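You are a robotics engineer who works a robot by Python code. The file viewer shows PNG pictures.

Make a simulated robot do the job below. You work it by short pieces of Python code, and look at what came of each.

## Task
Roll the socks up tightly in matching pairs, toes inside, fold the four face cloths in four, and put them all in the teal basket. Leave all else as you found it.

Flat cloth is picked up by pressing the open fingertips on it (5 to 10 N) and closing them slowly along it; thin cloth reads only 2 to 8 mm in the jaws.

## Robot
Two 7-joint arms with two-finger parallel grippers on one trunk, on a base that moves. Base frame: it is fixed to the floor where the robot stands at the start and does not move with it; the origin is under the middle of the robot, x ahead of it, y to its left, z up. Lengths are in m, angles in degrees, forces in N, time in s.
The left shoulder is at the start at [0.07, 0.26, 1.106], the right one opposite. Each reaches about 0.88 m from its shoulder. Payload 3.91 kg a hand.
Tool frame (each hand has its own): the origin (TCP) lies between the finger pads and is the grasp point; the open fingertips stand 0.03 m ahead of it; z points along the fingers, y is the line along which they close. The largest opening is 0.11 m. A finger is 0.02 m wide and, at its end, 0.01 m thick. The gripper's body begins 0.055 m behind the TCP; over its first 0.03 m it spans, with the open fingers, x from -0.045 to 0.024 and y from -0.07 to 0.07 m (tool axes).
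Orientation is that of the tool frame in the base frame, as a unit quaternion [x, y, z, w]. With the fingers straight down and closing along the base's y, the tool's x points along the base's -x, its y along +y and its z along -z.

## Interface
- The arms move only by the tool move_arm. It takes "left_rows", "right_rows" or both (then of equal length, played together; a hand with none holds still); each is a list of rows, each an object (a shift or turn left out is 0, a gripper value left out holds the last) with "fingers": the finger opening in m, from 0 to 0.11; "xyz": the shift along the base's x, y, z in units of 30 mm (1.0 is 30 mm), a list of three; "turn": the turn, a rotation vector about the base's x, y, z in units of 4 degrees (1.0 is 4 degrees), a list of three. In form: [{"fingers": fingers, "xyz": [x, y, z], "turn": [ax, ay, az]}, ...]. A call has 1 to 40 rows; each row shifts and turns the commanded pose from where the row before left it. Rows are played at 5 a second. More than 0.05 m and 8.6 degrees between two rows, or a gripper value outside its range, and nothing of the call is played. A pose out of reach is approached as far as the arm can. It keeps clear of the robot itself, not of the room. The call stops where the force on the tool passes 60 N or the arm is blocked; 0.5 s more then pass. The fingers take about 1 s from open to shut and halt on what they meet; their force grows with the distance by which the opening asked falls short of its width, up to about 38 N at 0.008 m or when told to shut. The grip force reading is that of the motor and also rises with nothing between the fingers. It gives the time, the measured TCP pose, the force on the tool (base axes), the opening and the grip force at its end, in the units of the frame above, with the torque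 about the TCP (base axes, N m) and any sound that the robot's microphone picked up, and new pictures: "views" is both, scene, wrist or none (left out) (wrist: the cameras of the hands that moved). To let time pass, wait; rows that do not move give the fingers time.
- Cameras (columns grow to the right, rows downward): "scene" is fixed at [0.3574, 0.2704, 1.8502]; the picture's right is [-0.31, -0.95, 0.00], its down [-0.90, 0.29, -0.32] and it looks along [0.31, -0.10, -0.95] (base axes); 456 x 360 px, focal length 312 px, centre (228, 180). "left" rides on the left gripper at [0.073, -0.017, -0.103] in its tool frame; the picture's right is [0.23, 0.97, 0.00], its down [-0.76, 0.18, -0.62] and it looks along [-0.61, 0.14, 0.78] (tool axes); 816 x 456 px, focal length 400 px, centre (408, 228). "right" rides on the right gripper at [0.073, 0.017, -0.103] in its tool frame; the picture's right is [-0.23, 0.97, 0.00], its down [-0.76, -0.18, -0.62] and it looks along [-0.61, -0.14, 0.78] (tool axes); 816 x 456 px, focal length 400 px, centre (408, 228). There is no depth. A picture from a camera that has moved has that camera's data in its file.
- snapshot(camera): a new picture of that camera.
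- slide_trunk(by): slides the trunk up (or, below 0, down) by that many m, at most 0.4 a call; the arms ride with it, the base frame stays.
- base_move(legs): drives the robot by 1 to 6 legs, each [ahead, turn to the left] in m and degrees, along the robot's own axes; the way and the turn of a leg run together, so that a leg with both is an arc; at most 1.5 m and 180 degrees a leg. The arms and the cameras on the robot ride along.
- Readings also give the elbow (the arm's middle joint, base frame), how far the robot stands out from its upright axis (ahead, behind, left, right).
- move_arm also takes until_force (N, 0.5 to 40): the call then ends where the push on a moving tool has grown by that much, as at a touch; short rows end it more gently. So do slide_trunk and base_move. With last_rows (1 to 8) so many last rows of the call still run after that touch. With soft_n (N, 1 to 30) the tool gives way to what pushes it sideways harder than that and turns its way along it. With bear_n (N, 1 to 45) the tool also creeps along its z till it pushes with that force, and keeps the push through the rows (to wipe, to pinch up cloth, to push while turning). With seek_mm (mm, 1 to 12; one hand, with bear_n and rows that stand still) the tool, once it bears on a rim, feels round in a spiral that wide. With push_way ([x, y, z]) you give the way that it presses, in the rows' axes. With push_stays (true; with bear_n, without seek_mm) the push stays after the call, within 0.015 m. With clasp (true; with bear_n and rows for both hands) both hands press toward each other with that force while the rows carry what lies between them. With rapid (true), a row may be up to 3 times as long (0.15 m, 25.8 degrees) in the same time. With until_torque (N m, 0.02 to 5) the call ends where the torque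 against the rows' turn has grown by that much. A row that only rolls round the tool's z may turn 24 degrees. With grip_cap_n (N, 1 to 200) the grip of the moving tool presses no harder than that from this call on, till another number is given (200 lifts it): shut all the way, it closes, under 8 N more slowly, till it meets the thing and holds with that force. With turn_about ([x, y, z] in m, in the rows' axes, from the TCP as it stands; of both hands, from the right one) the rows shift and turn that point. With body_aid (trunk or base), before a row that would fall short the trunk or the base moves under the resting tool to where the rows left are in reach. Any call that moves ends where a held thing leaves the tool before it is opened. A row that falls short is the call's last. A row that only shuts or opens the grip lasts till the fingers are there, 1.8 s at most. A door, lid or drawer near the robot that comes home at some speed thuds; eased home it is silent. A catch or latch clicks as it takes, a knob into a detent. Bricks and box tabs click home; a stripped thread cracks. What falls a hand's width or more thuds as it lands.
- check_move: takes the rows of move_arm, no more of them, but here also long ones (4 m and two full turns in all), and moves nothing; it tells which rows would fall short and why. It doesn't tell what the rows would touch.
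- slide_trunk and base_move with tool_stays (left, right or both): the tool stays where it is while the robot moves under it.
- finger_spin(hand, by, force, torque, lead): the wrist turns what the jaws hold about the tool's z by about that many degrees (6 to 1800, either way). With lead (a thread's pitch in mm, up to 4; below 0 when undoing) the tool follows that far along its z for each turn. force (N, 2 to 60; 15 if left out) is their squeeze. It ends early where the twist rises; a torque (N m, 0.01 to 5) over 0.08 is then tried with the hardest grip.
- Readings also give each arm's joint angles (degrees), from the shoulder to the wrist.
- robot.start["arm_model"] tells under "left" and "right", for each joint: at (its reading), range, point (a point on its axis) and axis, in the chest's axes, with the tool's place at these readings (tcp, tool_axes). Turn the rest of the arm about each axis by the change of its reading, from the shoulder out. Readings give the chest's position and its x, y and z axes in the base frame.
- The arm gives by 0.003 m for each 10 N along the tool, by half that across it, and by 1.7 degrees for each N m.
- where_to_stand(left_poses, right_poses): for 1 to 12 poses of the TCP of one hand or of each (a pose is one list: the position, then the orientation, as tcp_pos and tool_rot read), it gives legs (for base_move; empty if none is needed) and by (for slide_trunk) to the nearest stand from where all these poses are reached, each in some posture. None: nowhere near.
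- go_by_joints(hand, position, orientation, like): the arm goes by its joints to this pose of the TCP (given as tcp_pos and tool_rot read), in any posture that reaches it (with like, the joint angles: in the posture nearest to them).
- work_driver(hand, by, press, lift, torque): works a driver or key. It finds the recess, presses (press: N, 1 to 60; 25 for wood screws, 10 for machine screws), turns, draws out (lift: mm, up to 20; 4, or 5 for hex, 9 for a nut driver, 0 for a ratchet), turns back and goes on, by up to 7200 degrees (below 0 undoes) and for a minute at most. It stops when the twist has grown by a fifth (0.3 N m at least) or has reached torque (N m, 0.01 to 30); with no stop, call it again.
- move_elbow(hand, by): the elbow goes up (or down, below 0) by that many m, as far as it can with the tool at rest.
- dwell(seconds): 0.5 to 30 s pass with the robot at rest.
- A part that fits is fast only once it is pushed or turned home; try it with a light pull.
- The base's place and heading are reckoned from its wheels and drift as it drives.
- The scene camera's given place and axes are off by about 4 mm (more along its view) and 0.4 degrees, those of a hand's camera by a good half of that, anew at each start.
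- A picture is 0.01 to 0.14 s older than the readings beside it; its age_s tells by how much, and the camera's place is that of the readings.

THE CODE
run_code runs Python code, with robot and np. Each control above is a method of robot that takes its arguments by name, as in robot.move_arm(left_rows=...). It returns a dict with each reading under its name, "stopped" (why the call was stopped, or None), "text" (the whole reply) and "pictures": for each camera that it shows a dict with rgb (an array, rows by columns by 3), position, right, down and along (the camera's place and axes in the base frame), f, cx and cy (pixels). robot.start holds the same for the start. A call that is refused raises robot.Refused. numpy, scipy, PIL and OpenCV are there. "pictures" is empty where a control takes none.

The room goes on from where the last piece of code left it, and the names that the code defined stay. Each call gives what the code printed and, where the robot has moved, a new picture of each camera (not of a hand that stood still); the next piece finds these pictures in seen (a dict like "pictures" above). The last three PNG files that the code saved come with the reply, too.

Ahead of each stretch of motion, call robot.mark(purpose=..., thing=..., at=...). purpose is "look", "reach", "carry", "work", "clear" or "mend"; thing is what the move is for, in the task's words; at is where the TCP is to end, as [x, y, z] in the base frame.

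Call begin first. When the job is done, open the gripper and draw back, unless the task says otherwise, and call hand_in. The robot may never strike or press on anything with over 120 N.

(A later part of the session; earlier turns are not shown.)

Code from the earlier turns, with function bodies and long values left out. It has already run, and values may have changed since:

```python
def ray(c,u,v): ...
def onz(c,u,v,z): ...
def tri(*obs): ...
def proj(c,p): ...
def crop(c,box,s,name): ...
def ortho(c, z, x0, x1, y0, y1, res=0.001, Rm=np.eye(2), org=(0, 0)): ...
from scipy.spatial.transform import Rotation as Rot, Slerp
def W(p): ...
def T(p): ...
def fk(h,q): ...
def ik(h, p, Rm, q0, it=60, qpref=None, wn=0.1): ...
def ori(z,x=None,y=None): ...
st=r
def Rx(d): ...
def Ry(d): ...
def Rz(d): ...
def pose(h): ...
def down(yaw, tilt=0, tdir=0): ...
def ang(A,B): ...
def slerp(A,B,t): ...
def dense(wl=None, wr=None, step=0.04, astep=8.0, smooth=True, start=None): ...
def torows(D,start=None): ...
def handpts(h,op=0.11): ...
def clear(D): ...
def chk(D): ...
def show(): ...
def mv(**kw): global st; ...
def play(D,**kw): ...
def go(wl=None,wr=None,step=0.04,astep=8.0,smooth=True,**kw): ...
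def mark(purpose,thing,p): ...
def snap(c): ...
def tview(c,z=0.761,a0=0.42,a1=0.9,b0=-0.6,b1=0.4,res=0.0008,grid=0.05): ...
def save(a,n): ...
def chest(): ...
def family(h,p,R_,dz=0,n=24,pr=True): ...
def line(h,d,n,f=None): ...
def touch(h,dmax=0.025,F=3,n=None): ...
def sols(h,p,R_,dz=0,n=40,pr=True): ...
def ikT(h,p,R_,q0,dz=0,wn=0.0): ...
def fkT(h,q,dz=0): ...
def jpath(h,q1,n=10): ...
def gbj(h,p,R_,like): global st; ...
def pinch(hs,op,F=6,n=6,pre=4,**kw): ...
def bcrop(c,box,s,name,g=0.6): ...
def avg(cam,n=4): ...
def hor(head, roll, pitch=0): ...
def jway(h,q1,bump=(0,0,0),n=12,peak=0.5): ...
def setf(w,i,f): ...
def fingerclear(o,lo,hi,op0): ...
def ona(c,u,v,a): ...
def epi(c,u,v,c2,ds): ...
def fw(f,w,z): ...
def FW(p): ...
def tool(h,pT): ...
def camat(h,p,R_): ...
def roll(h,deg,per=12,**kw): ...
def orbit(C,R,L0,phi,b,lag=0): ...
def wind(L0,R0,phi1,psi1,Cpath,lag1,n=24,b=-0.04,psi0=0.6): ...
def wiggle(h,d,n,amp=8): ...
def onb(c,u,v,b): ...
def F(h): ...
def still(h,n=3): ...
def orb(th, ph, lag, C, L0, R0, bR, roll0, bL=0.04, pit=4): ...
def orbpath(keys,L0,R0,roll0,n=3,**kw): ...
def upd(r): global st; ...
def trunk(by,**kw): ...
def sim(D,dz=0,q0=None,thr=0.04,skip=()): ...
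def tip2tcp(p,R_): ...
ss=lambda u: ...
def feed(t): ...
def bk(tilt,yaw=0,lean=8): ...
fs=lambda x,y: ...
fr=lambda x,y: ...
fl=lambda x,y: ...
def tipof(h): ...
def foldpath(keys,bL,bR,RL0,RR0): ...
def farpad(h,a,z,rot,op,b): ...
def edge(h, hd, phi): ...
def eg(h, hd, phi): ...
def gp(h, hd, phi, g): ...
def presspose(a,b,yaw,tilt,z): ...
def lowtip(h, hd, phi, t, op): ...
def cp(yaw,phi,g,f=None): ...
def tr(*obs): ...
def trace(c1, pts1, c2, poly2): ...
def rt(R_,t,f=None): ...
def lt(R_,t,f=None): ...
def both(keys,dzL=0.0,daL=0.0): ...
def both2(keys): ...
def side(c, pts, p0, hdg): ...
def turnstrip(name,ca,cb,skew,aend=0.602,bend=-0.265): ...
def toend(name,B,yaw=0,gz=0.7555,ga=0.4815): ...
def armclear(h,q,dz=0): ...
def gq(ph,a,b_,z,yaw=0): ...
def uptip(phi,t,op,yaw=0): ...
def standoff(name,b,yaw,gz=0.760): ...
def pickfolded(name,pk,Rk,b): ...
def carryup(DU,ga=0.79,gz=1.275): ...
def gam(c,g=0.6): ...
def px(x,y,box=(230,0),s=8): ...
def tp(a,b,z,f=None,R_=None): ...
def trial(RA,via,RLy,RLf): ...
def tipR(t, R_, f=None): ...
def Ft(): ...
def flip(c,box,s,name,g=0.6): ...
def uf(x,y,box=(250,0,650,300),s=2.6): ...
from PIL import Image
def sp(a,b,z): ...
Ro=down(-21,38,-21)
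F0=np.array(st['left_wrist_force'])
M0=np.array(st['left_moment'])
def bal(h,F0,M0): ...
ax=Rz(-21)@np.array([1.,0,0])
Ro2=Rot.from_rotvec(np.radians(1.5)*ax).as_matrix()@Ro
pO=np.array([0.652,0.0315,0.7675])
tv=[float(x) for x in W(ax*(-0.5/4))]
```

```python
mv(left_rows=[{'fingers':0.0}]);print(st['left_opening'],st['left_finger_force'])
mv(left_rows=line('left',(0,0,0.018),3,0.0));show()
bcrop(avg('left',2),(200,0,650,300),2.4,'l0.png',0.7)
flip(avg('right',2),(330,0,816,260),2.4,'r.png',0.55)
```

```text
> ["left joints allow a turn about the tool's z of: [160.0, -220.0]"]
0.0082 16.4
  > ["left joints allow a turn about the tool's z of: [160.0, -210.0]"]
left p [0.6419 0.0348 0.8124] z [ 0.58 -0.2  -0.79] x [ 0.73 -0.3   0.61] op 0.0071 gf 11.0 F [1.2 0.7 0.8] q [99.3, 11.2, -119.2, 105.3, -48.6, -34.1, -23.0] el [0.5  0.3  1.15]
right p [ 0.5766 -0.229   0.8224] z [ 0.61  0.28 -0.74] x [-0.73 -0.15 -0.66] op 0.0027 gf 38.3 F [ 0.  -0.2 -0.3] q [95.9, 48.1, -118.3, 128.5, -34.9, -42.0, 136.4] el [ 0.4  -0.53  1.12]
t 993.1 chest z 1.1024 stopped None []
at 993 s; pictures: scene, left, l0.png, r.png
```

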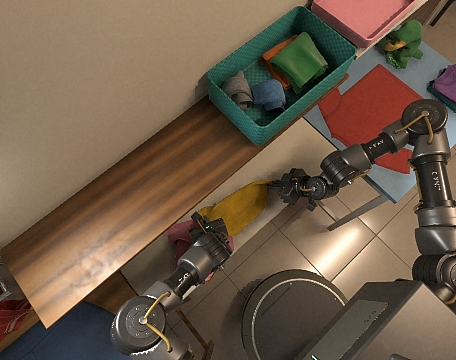

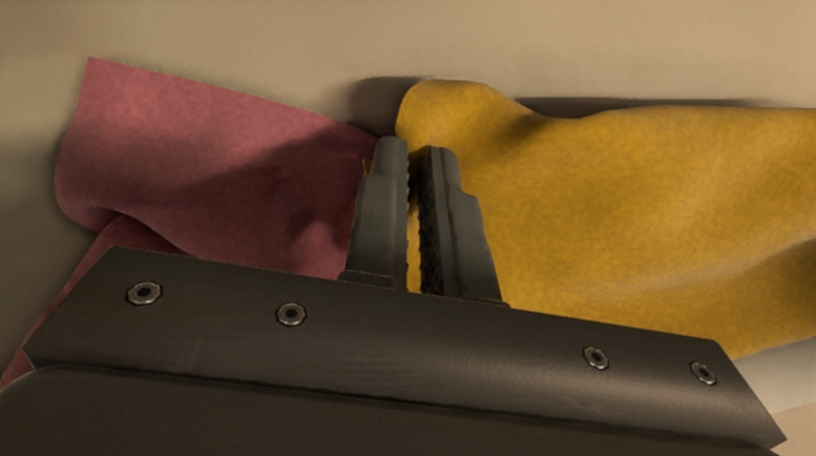

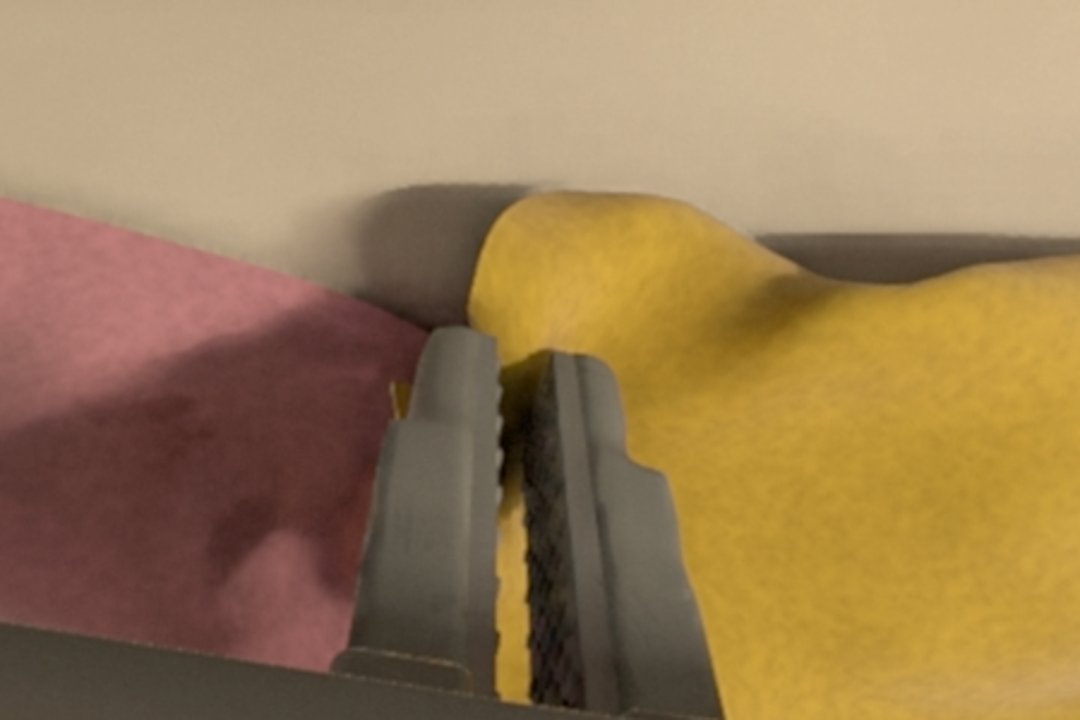

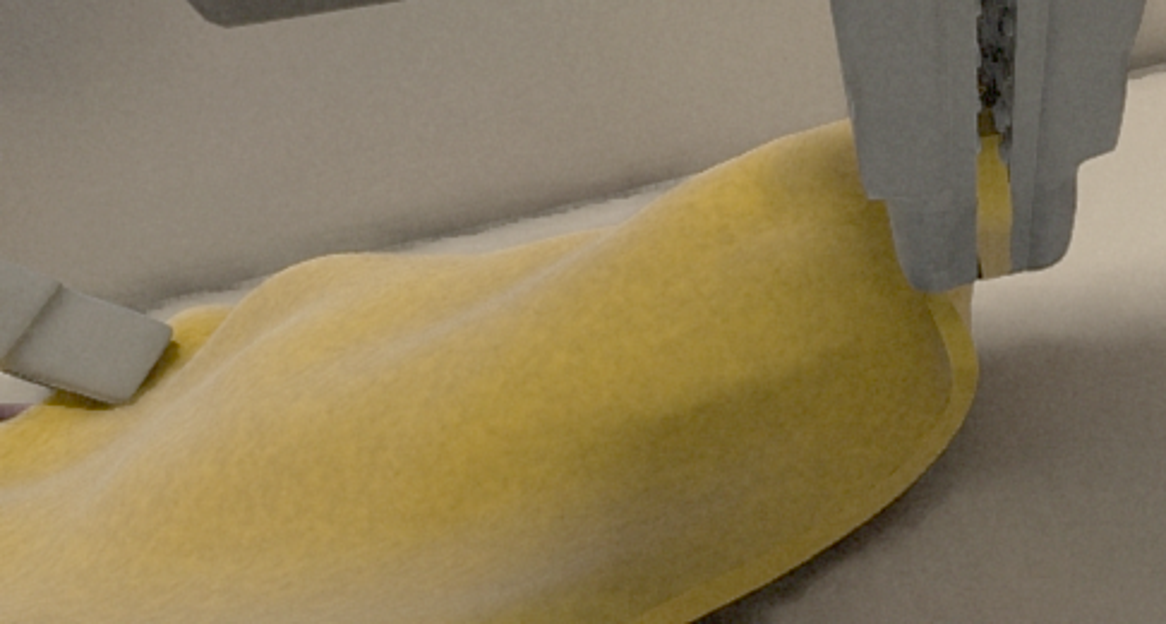

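```python
p,R_=pose('left')
mark('work','yellow face cloth',p+[-0.015,-0.01,0.06])
go([(p+[-0.015,-0.01,0.06],R_,0.0)],None,step=0.012);show()
bcrop(avg('left',2),(0,0,816,330),1.6,'l0.png',0.7)
flip(avg('right',2),(330,0,816,300),2.4,'r.png',0.55)
```

```text
> ["left joints allow a turn about the tool's z of: [170.0, -190.0]"]
left p [0.6264 0.0244 0.8726] z [ 0.58 -0.2  -0.79] x [ 0.73 -0.3   0.61] op 0.0071 gf 11.6 F [0.9 0.7 0.2] q [106.1, 10.3, -114.8, 110.5, -56.5, -29.7, -14.7] el [0.5  0.29 1.19]
right p [ 0.5764 -0.2291  0.8222] z [ 0.61  0.28 -0.74] x [-0.73 -0.15 -0.66] op 0.0027 gf 38.4 F [-0.  -0.3 -0.3] q [95.9, 48.1, -118.4, 128.5, -34.9, -42.0, 136.4] el [ 0.4  -0.53  1.12]
t 994.7 chest z 1.1024 stopped None []
at 995 s; pictures: scene, left, l0.png, r.png
```

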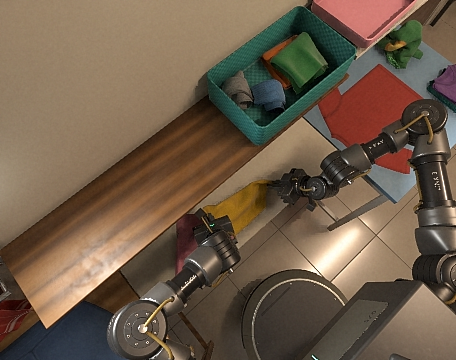

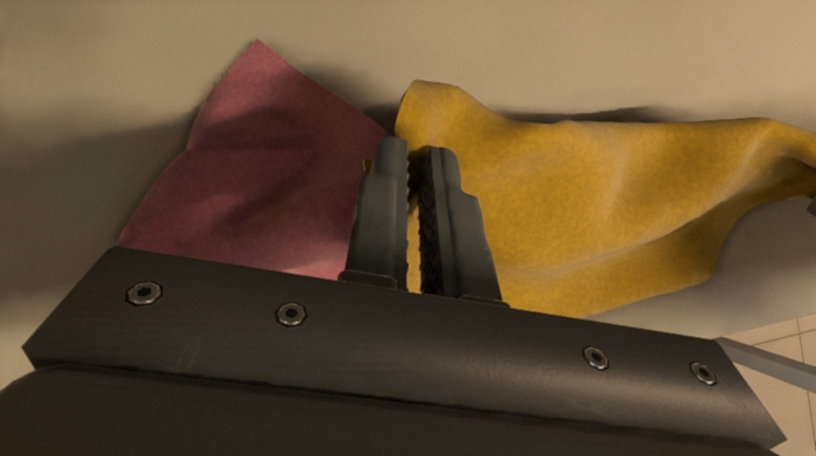

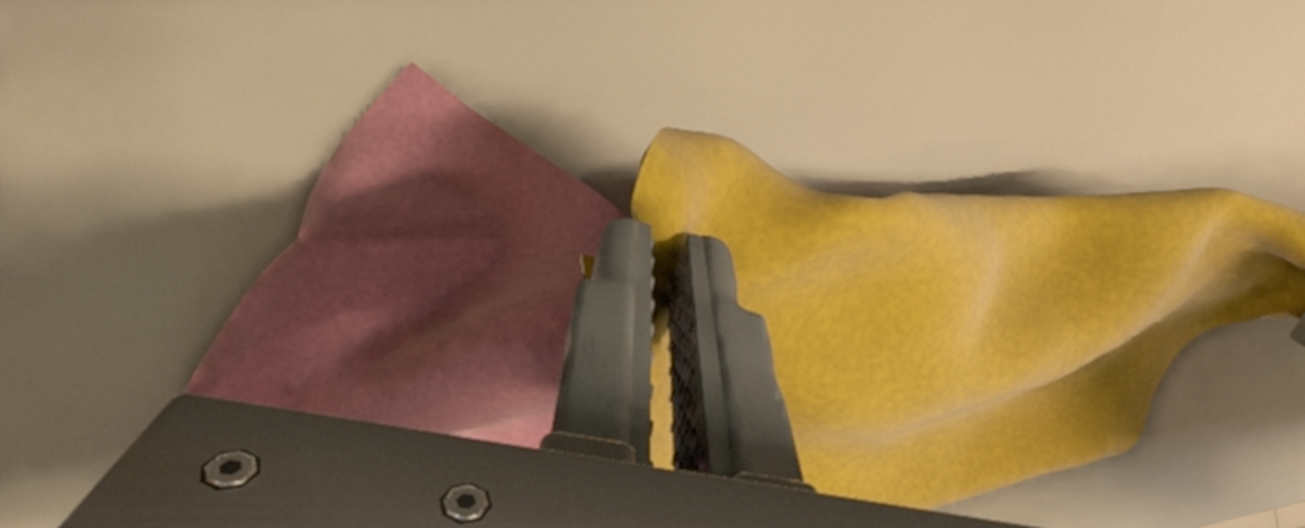

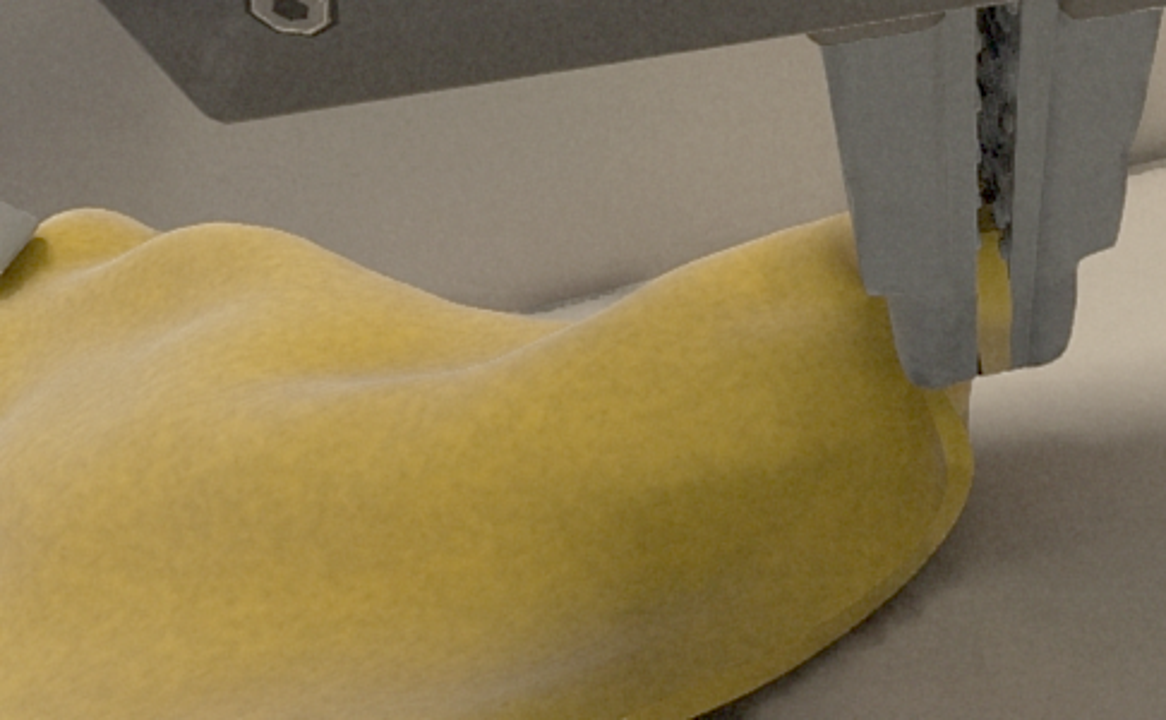

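```python
p,R_=pose('left')
d=tipof('left')-tipof('right');print(np.linalg.norm(d));d/=np.linalg.norm(d)
mark('mend','yellow face cloth',p+0.04*d)
mv(left_rows=line('left',0.04*d+[-0.01,0,0],10),until_force=4);show();print(np.linalg.norm(tipof('left')-tipof('right')))
bcrop(avg('left',2),(0,0,816,330),1.6,'l0.png',0.7)
flip(avg('right',2),(330,0,816,300),2.4,'r.png',0.55)
```

```text
0.24543589314318529
  > ["left joints allow a turn about the tool's z of: [160.0, -190.0]"]
left p [0.6219 0.0636 0.8778] z [ 0.58 -0.2  -0.79] x [ 0.73 -0.29  0.61] op 0.0071 gf 11.5 F [ 1.2 -1.2  0.5] q [107.6, 16.3, -116.0, 115.5, -55.1, -30.4, -16.7] el [0.49 0.33 1.2 ]
right p [ 0.5766 -0.2285  0.8223] z [ 0.61  0.29 -0.74] x [-0.73 -0.15 -0.66] op 0.0031 gf 37.9 F [ 0.2  1.2 -0.1] q [96.0, 48.1, -118.3, 128.6, -34.8, -41.9, 136.4] el [ 0.4  -0.53  1.11]
t 997.1 chest z 1.1016 stopped None []
0.2834819394221787
at 997 s; pictures: scene, left, l0.png, r.png
```

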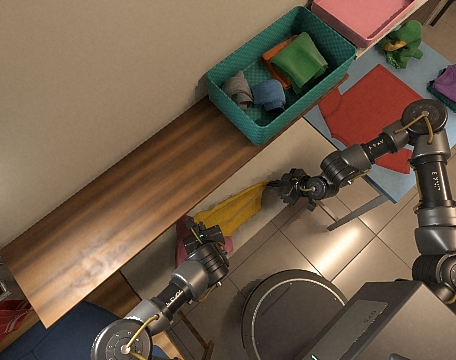

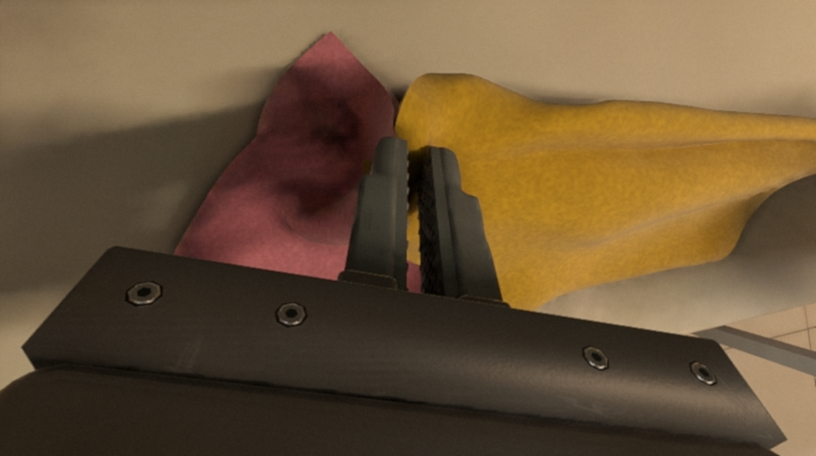

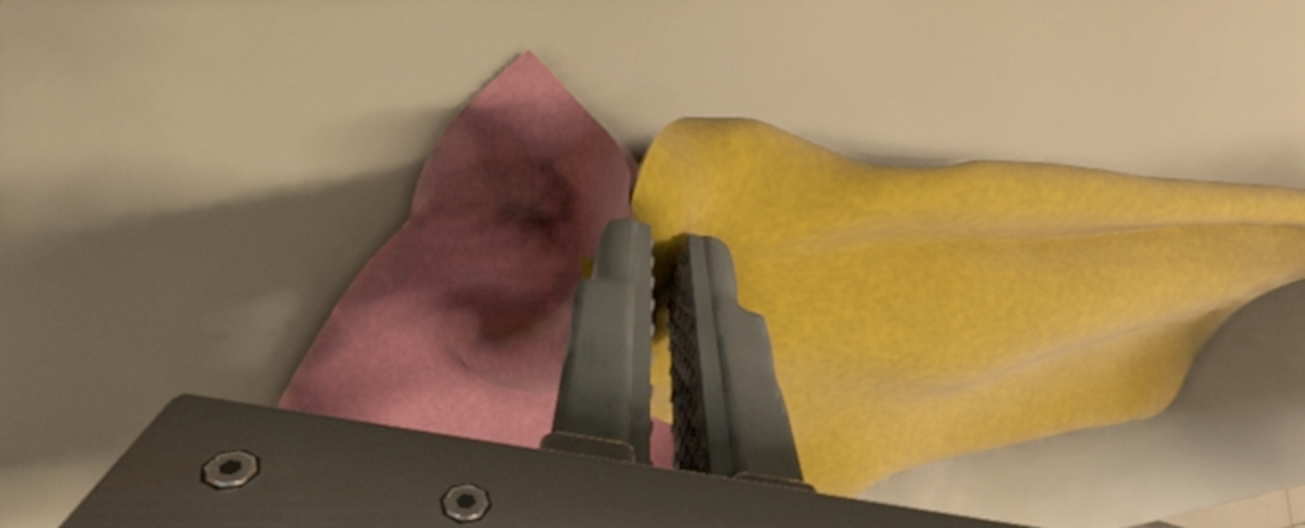

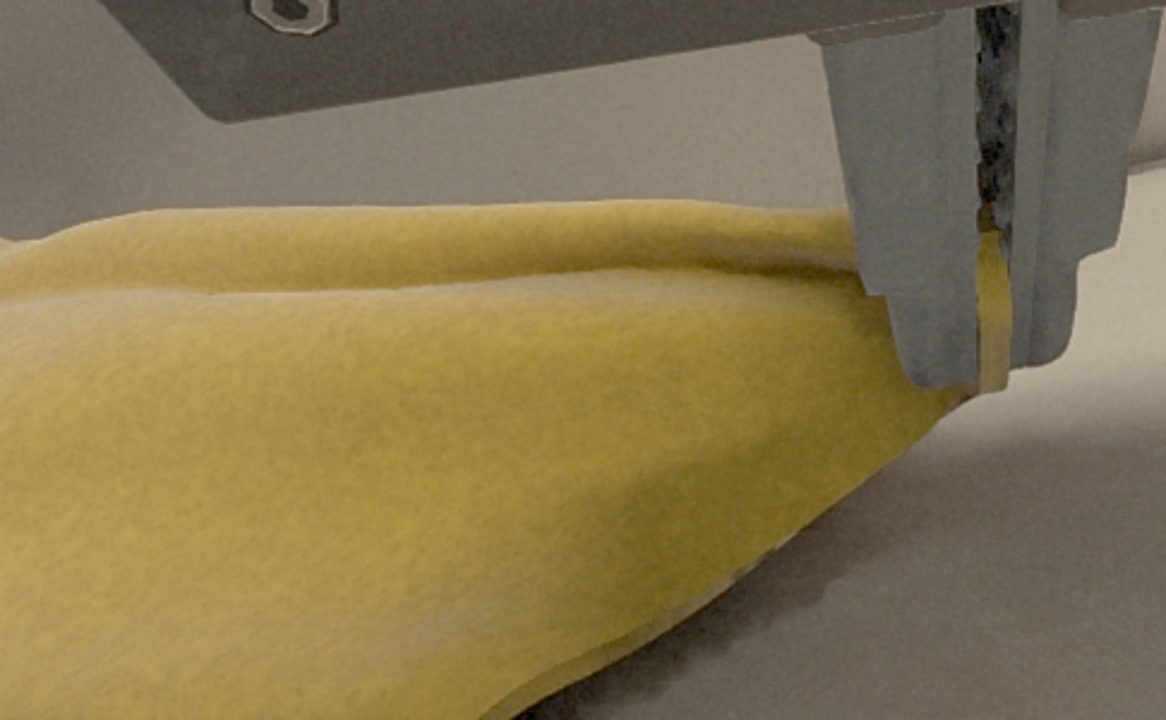

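```python
RD=pose('right')[1]
RLm=down(-75,58,-75)
wl=[lt(slerp(pose('left')[1],RLm,0.4),(0.61,0.05,0.885)),lt(RLm,(0.565,0.055,0.945))]
wr=[lt(RD,(0.585,-0.212,0.86)),lt(RD,(0.555,-0.21,0.94))]
D=dense(wl,wr,step=0.022,astep=6);chk(D);sim(D)
print([round(float(np.linalg.norm((a[0]+a[1]@np.array([-0.01,0,0.03]))-(b[0]+b[1]@np.array([-0.01,0,0.03])))),3) for a,b in zip(D['left'],D['right'])])
```

```text
rows 10 clear {('left', 'shelf'): (0.026, 4)} | every row is in reach
left q [ 103.   47. -107.  122.  -20.    2.  -88.] el [0.4  0.5  1.16] err 0.0 margin 20 {'shelf': (0.026, 4)}
right q [ 129.   41. -129.  144.  -46.  -31.  167.] el [ 0.38 -0.5   1.28] err 0.0 margin 0 {}
[0.279, 0.274, 0.269, 0.265, 0.264, 0.264, 0.264, 0.264, 0.265, 0.265]
at 997 s; pictures: scene
```

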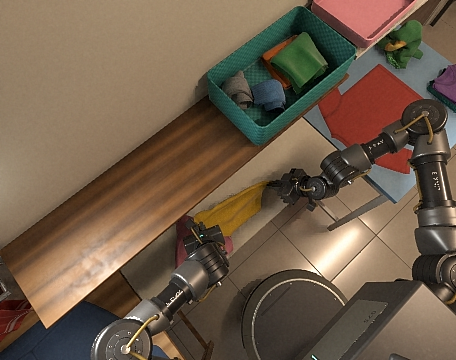

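```python
RD2=eg('right',58,82)
wl=[lt(slerp(pose('left')[1],RLm,0.5),(0.60,0.05,0.885)),lt(RLm,(0.56,0.055,0.945))]
wr=[rt(slerp(RD,RD2,0.5),(0.583,-0.212,0.865)),rt(RD2,(0.555,-0.205,0.94))]
D=dense(wl,wr,step=0.022,astep=6.5);chk(D);sim(D)
print([round(float(np.linalg.norm((a[0]+a[1]@np.array([-0.01,0,0.03]))-(b[0]+b[1]@np.array([0,0,0.03])))),3) for a,b in zip(D['left'],D['right'])])
```

```text
rows 12 clear {} | every row is in reach
left q [ 103.   47. -107.  123.  -21.    1.  -87.] el [0.4  0.5  1.16] err 0.0 margin 19 {'shelf': (0.033, 6)}
right q [ 105.   62. -112.  114.  -25.   30.   63.] el [ 0.33 -0.59  1.14] err 0.0 margin 15 {'shelf': (0.032, 11)}
[0.282, 0.278, 0.274, 0.27, 0.267, 0.264, 0.262, 0.261, 0.26, 0.26, 0.26, 0.26]
at 997 s; pictures: scene
```

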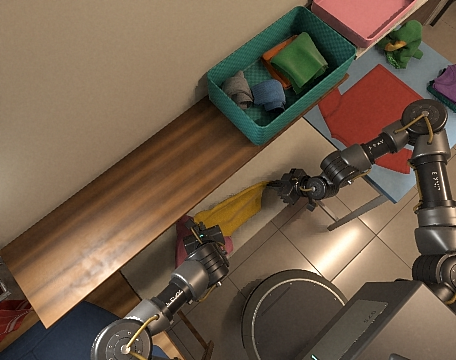

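```python
mark('work','yellow face cloth',wr[-1][0]);play(D);show()
cl=avg('left',2);cr=avg('right',2);cs=avg('scene',4)
bcrop(cl,(100,0,716,330),2,'l0.png',0.7)
flip(cr,(150,0,750,330),2,'r.png',0.55)
bcrop(cs,(140,150,330,310),5,'s.png',0.7)
```

```text
> ["left joints allow a turn about the tool's z of: [80.0, -260.0]", "right joints allow a turn about the tool's z of: [110.0, -240.0]"]
left p [0.5548 0.0748 0.97  ] z [ 0.22 -0.82 -0.53] x [ 0.14 -0.51  0.85] op 0.0065 gf 8.6 F [ 0.2 -1.4 -0.1] q [103.3, 46.8, -107.9, 123.3, -20.4, 1.3, -87.0] el [0.4  0.5  1.16]
right p [ 0.5529 -0.2301  0.9568] z [ 0.08  0.85 -0.52] x [ 0.12 -0.53 -0.84] op 0.0027 gf 37.9 F [ 0.3 -0.6 -0.6] q [105.1, 62.5, -112.2, 114.3, -24.6, 30.0, 63.6] el [ 0.33 -0.59  1.14]
t 1000.2 chest z 1.1027 stopped None []
at 1001 s; pictures: scene, right, left, l0.png, r.png, s.png
```

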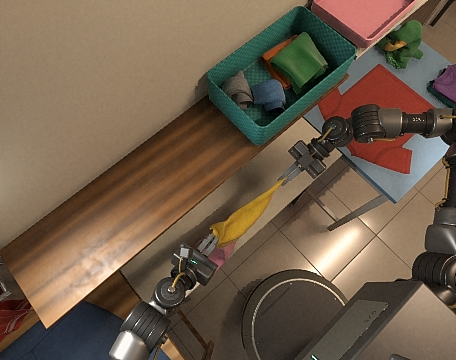

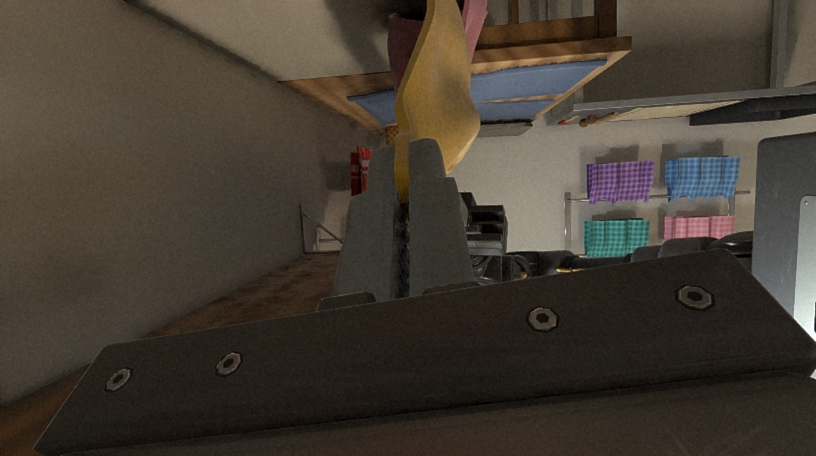

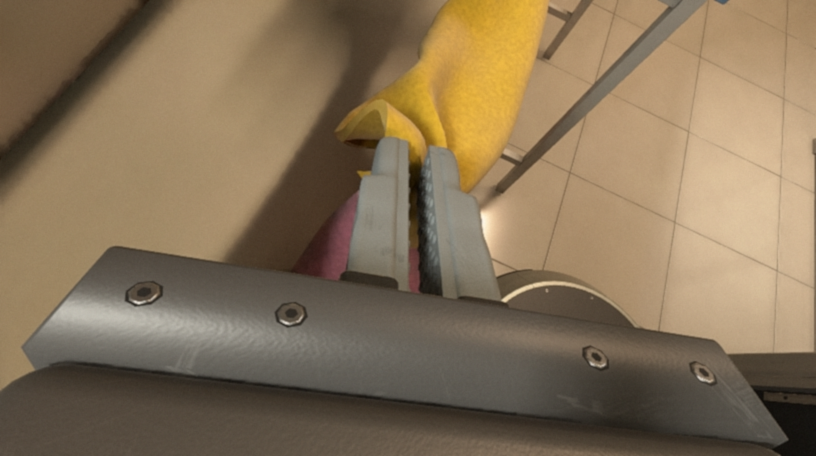

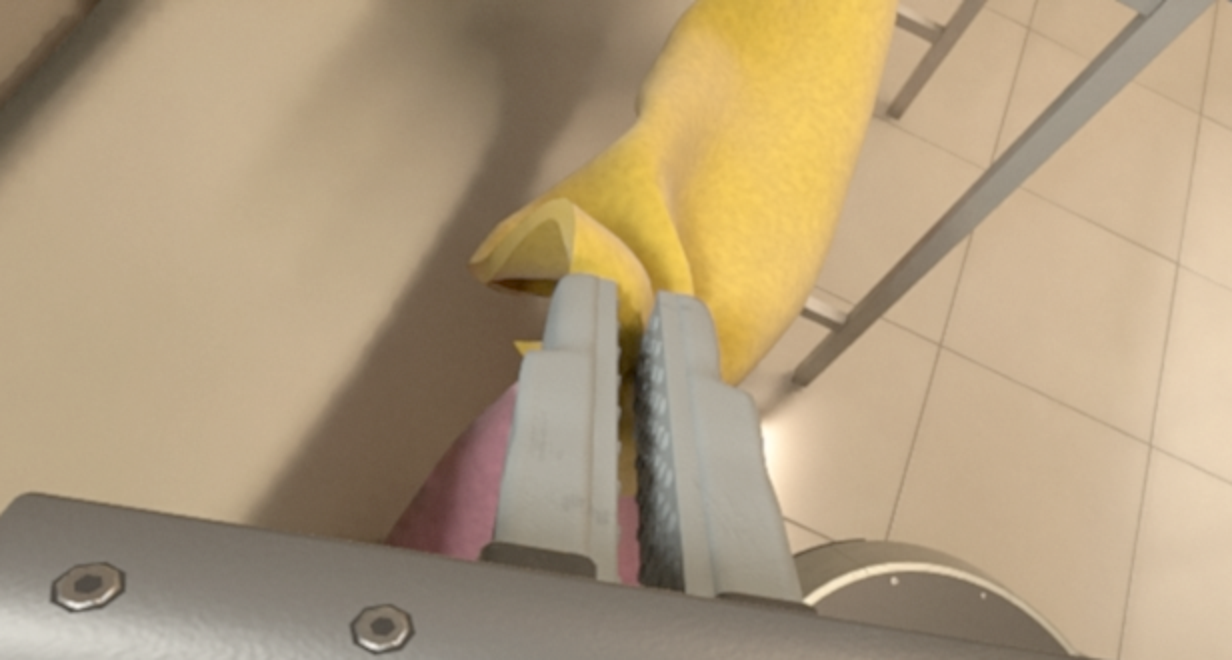

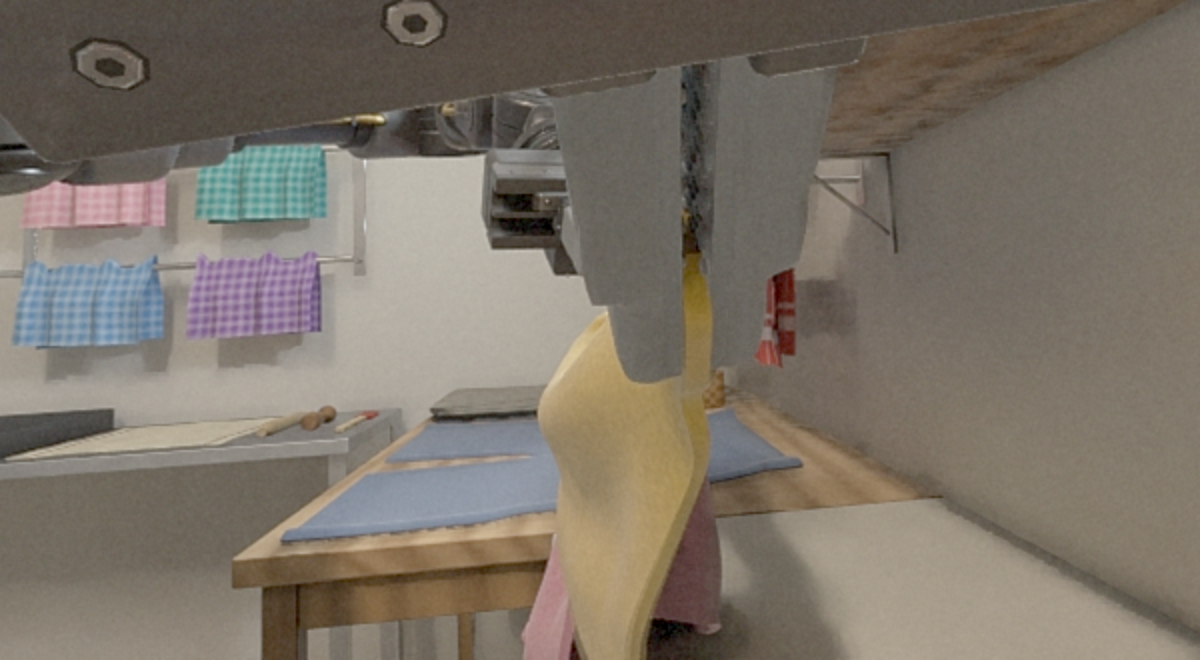

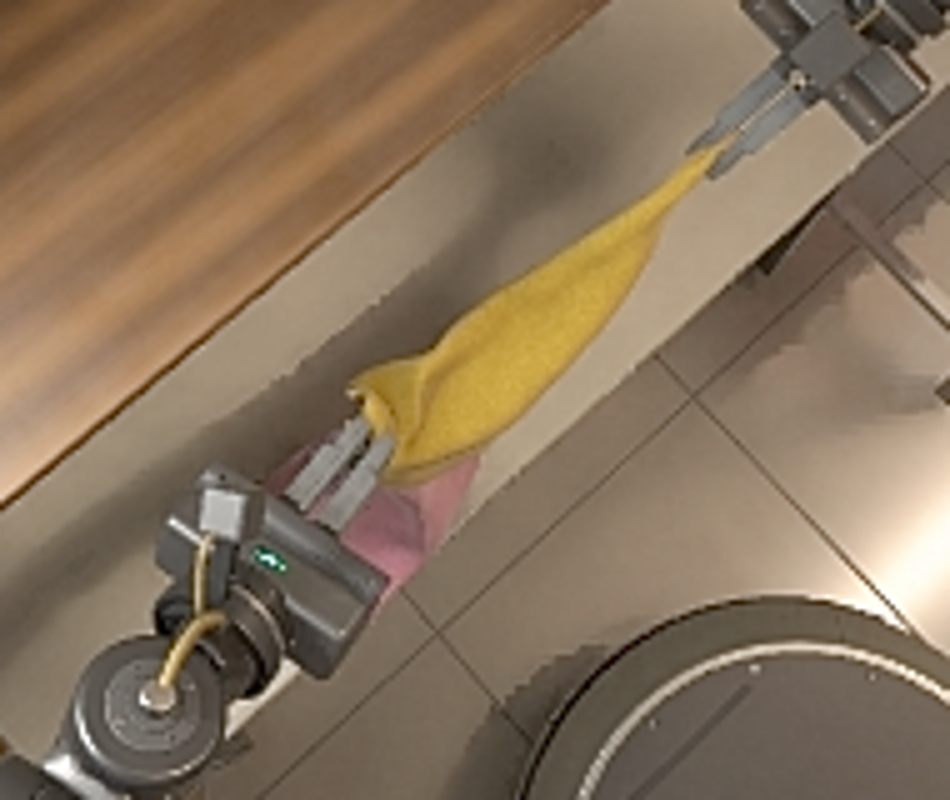

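```python
def dk(keys):
    wl=[];wr=[]
    for a,z,rot in keys:
        wl.append(lt(Ry(-rot*0.5)@RLm,(a+0.008,0.055,z+0.004)));wr.append(rt(eg('right',58,82-rot),(a,-0.208,z)))
    return wl,wr
wl,wr=dk([(0.52,0.95,0),(0.485,0.935,0),(0.485,0.90,0)])
D=dense(wl,wr,step=0.02,astep=6.5);print(clear(D));sim(D)
mark('work','yellow face cloth',wr[-1][0]);play(D);show()
cl=avg('left',2);cr=avg('right',2);cs=avg('scene',4)
flip(cr,(150,0,750,330),2,'r.png',0.55)
bcrop(cs,(140,150,330,310),5,'s.png',0.7)
```

```text
{}
left q [  97.   50. -110.  135.  -18.  -11.  -91.] el [0.39 0.52 1.13] err 0.0 margin 8 {}
right q [ 102.   70. -115.  126.  -23.   22.   59.] el [ 0.29 -0.62  1.12] err 0.0 margin 17 {}
  > ["left joints allow a turn about the tool's z of: [80.0, -260.0]", "right joints allow a turn about the tool's z of: [110.0, -230.0]"]
left p [0.4882 0.0747 0.9282] z [ 0.21 -0.82 -0.53] x [ 0.13 -0.51  0.85] op 0.0065 gf 9.1 F [ 0.4 -1.4 -0.2] q [96.9, 49.9, -109.7, 134.9, -17.7, -10.4, -91.9] el [0.39 0.52 1.13]
right p [ 0.4831 -0.2341  0.9147] z [ 0.07  0.85 -0.52] x [ 0.12 -0.53 -0.84] op 0.0027 gf 38.0 F [ 0.2 -0.4 -0.5] q [99.7, 69.9, -113.3, 125.9, -24.1, 22.4, 58.5] el [ 0.29 -0.62  1.12]
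t 1002.8 chest z 1.1039 stopped None []
at 1004 s; pictures: scene, right, left, r.png, s.png
```

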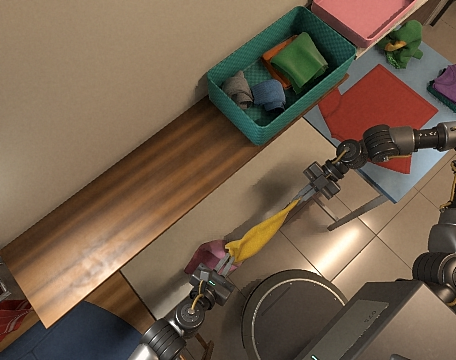

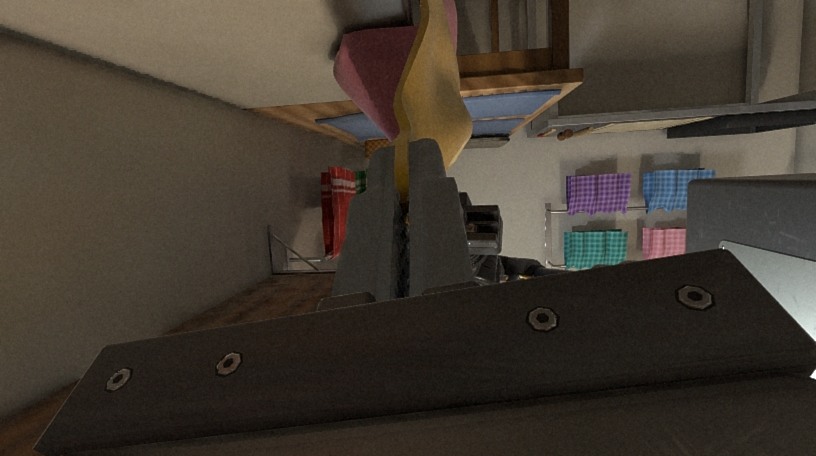

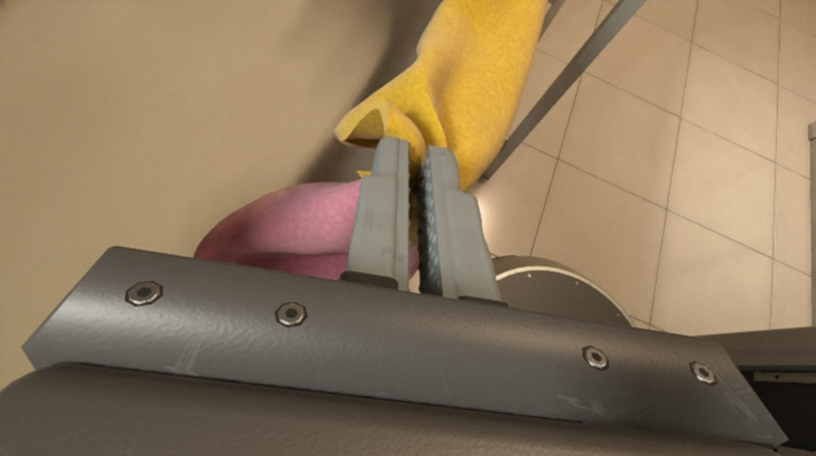

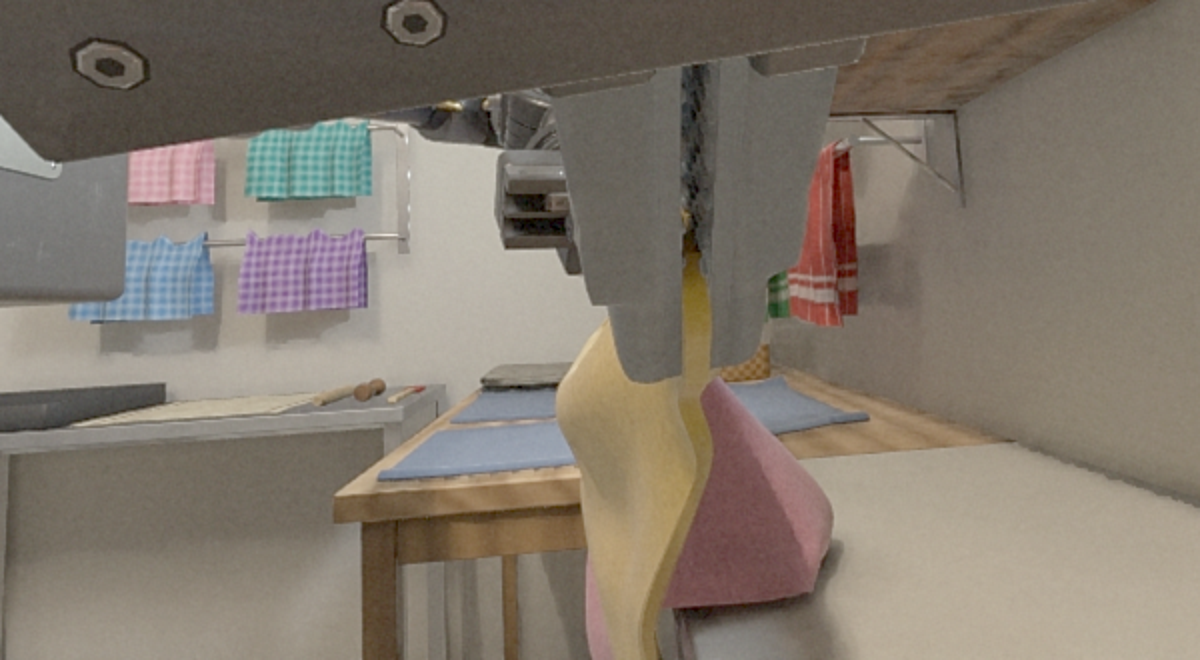

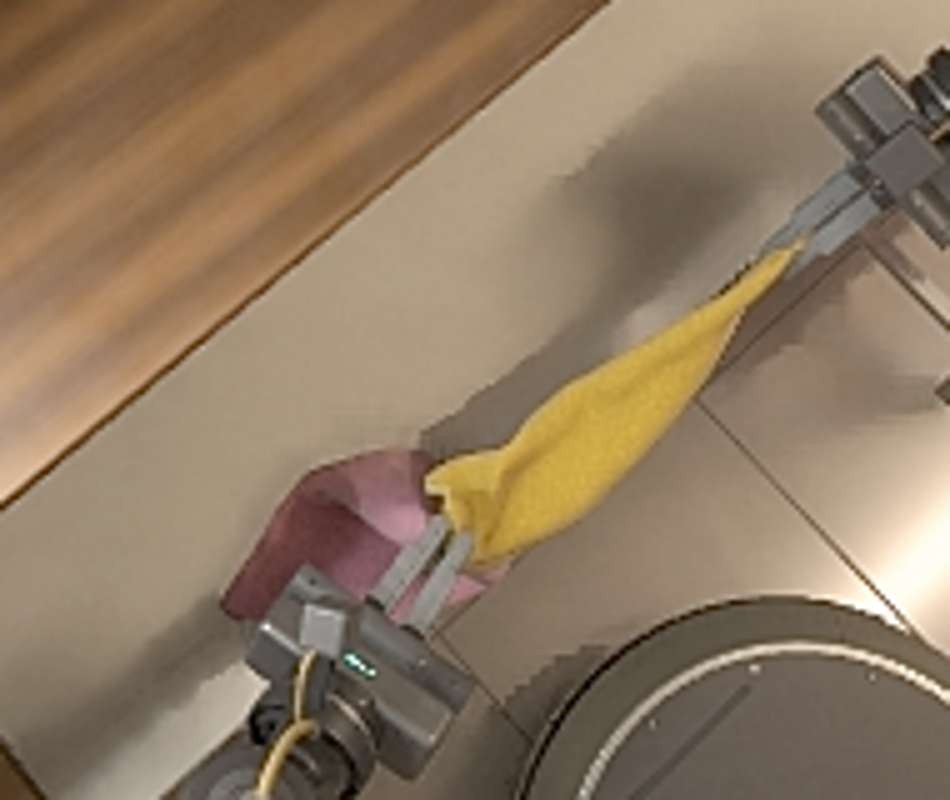

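```python
wl,wr=dk([(0.53,0.862,0),(0.585,0.835,4),(0.625,0.815,8)])
D=dense(wl,wr,step=0.016,astep=6.5);print(clear(D));sim(D)
mark('work','yellow face cloth',wr[-1][0]);play(D);show()
cl=avg('left',2);cr=avg('right',2);cs=avg('scene',4)
flip(cr,(150,0,816,330),1.8,'r.png',0.55)
Image.fromarray(tview(gam(cs,0.7),0.77,0.4,0.73,-0.3,0.26,0.0005)).save('s.png')
```

```text
{}
left q [  86.   40. -111.  103.  -10.    5. -107.] el [0.43 0.47 1.07] err 0.0 margin 12 {}
right q [  88.   53. -115.   95.  -13.   30.   46.] el [ 0.38 -0.56  1.08] err 0.0 margin 21 {'table': (0.033, 10)}
  > ["left joints allow a turn about the tool's z of: [70.0, -290.0]", "right joints allow a turn about the tool's z of: [130.0, -230.0]"]
left p [0.6257 0.074  0.8437] z [ 0.26 -0.82 -0.51] x [ 0.08 -0.51  0.86] op 0.0065 gf 8.8 F [-0.  -1.5  0.4] q [86.5, 40.4, -111.0, 103.7, -9.9, 4.6, -106.8] el [0.43 0.47 1.07]
right p [ 0.6201 -0.2331  0.8309] z [ 0.14  0.85 -0.51] x [ 0.24 -0.53 -0.81] op 0.0027 gf 37.9 F [-0.  -0.3 -0.3] q [87.8, 53.1, -114.6, 95.5, -12.9, 30.1, 45.7] el [ 0.38 -0.56  1.08]
t 1006.5 chest z 1.1025 stopped None []
at 1007 s; pictures: scene, right, left, r.png, s.png
```

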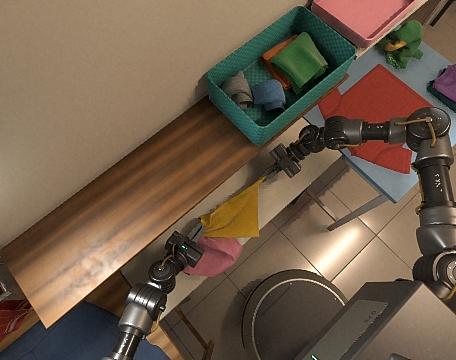

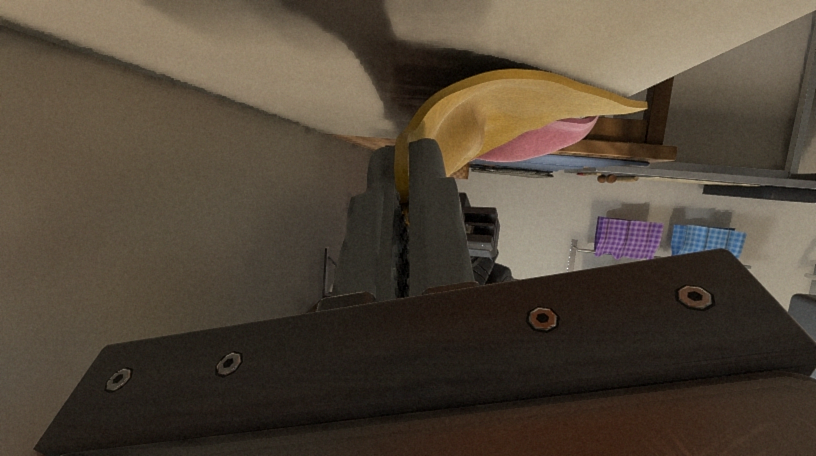

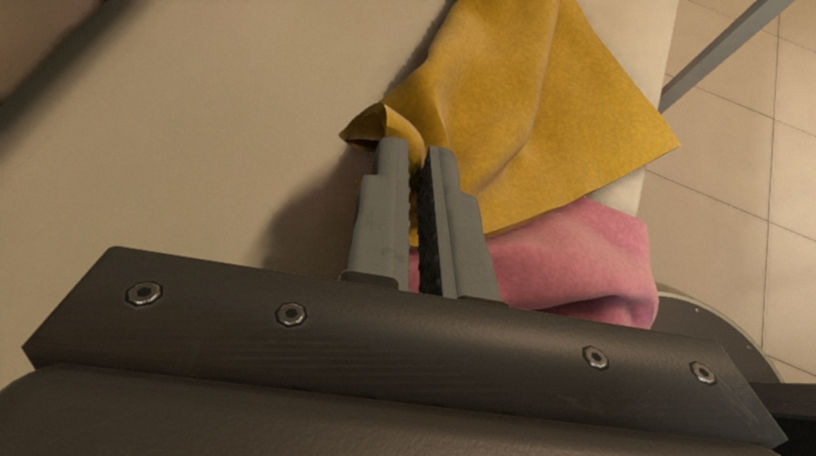

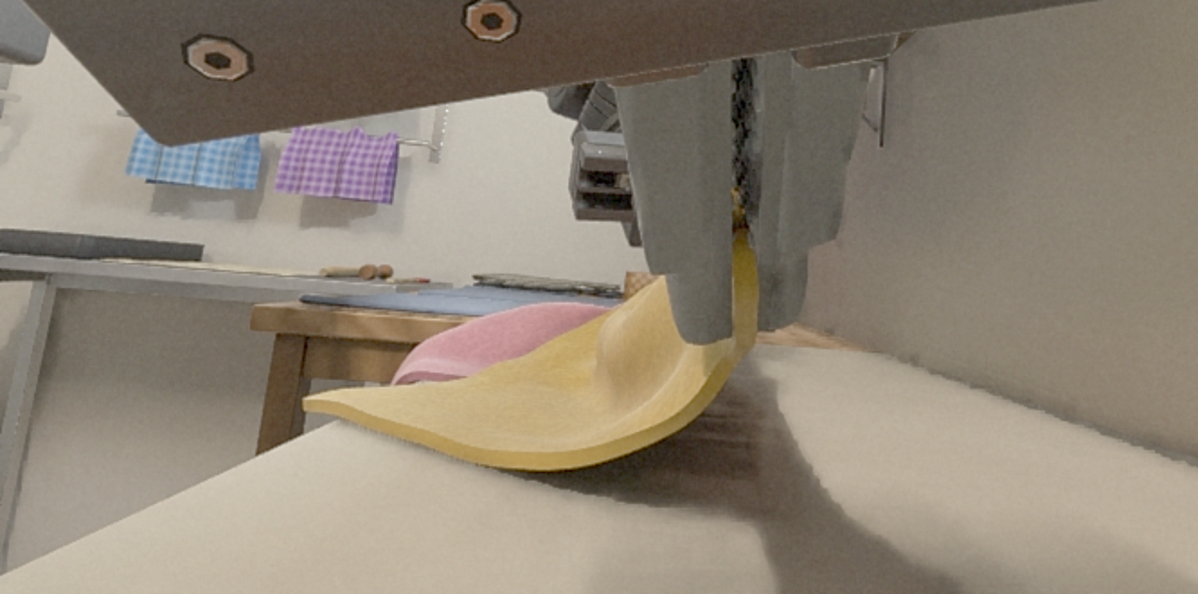

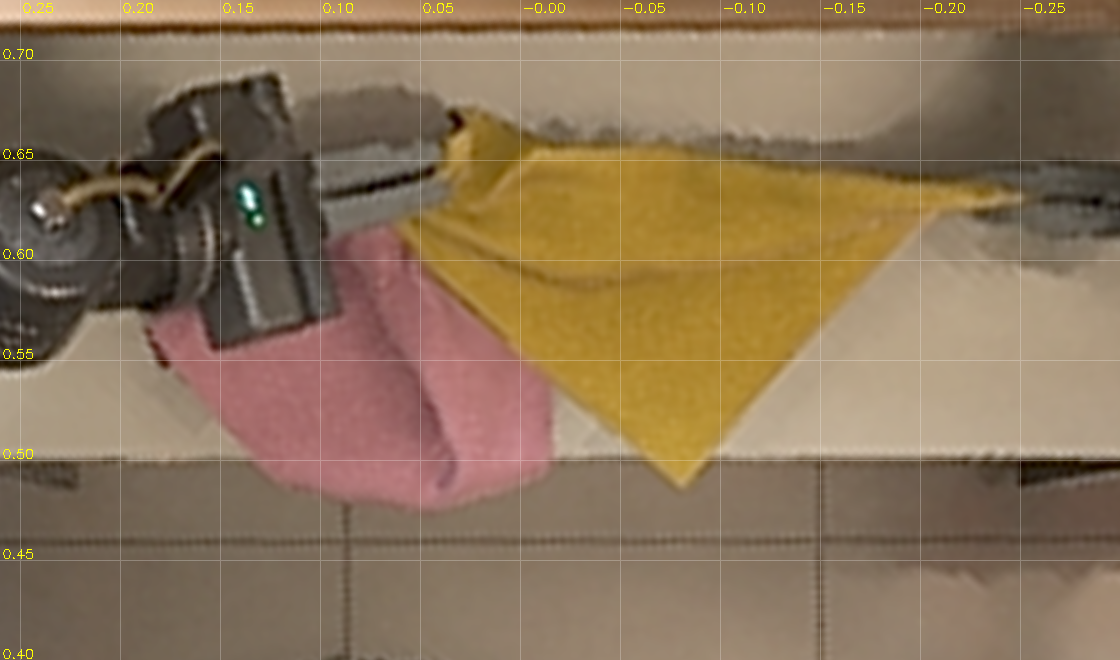

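```python
wl=[lt(Ry(-4)@RLm,(0.617,0.055,0.806))];wr=[rt(eg('right',52,72),(0.607,-0.208,0.797))]
D=dense(wl,wr,step=0.01,astep=4);print(clear(D));sim(D)
mark('work','yellow face cloth',wr[-1][0]);play(D)
cs=avg('scene',3);Image.fromarray(tview(gam(cs,0.7),0.765,0.4,0.73,-0.3,0.26,0.0005)).save('s.png')
p,R_=pose('right')
Rk=eg('right',0,-3);gk=np.array([0.4835,-0.082,0.762]);pk=gk-0.018*Rk[:,2]
w=[(p,R_,0.03),(p-0.035*R_[:,2]+[0,0,0.02],R_,0.04),((0.53,-0.22,0.875),eg('right',42,55),0.05),((0.45,-0.14,0.835),eg('right',28,30),0.05),((0.424,-0.095,0.785),eg('right',12,10),0.05),(pk-0.04*Rk[:,2],Rk,0.05)]
D=dense(None,w,step=0.022,astep=7.5);chk(D);sim(D)
```

```text
{}
left q [  85.   41. -112.  106.   -9.    3. -108.] el [0.43 0.48 1.06] err 0.0 margin 35 {}
right q [  89.   54. -117.  102.  -15.   20.   44.] el [ 0.37 -0.56  1.08] err 0.0 margin 30 {'table': (0.027, 2)}
  > ["left joints allow a turn about the tool's z of: [70.0, -290.0]", "right joints allow a turn about the tool's z of: [130.0, -220.0]"]
rows 19 clear {} | right hand would fall short: row 11, 12, 13, 14, 15 (row 11: joint 4 at its end (1 is at the shoulder); short by 0.014 m and 3.0 degrees; another posture of the arm reaches the last pose; with body_aid the robot looks for a place from which the rows are in reach)
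right q [ -37.  -18.  -23.  117.    6.   11. -117.] el [-0.06 -0.14  0.8 ] err 0.0181 margin 0 {'table': (0.03, 0), 'blue': (0.032, 12)}
at 1008 s; pictures: scene, right, left, s.png
```

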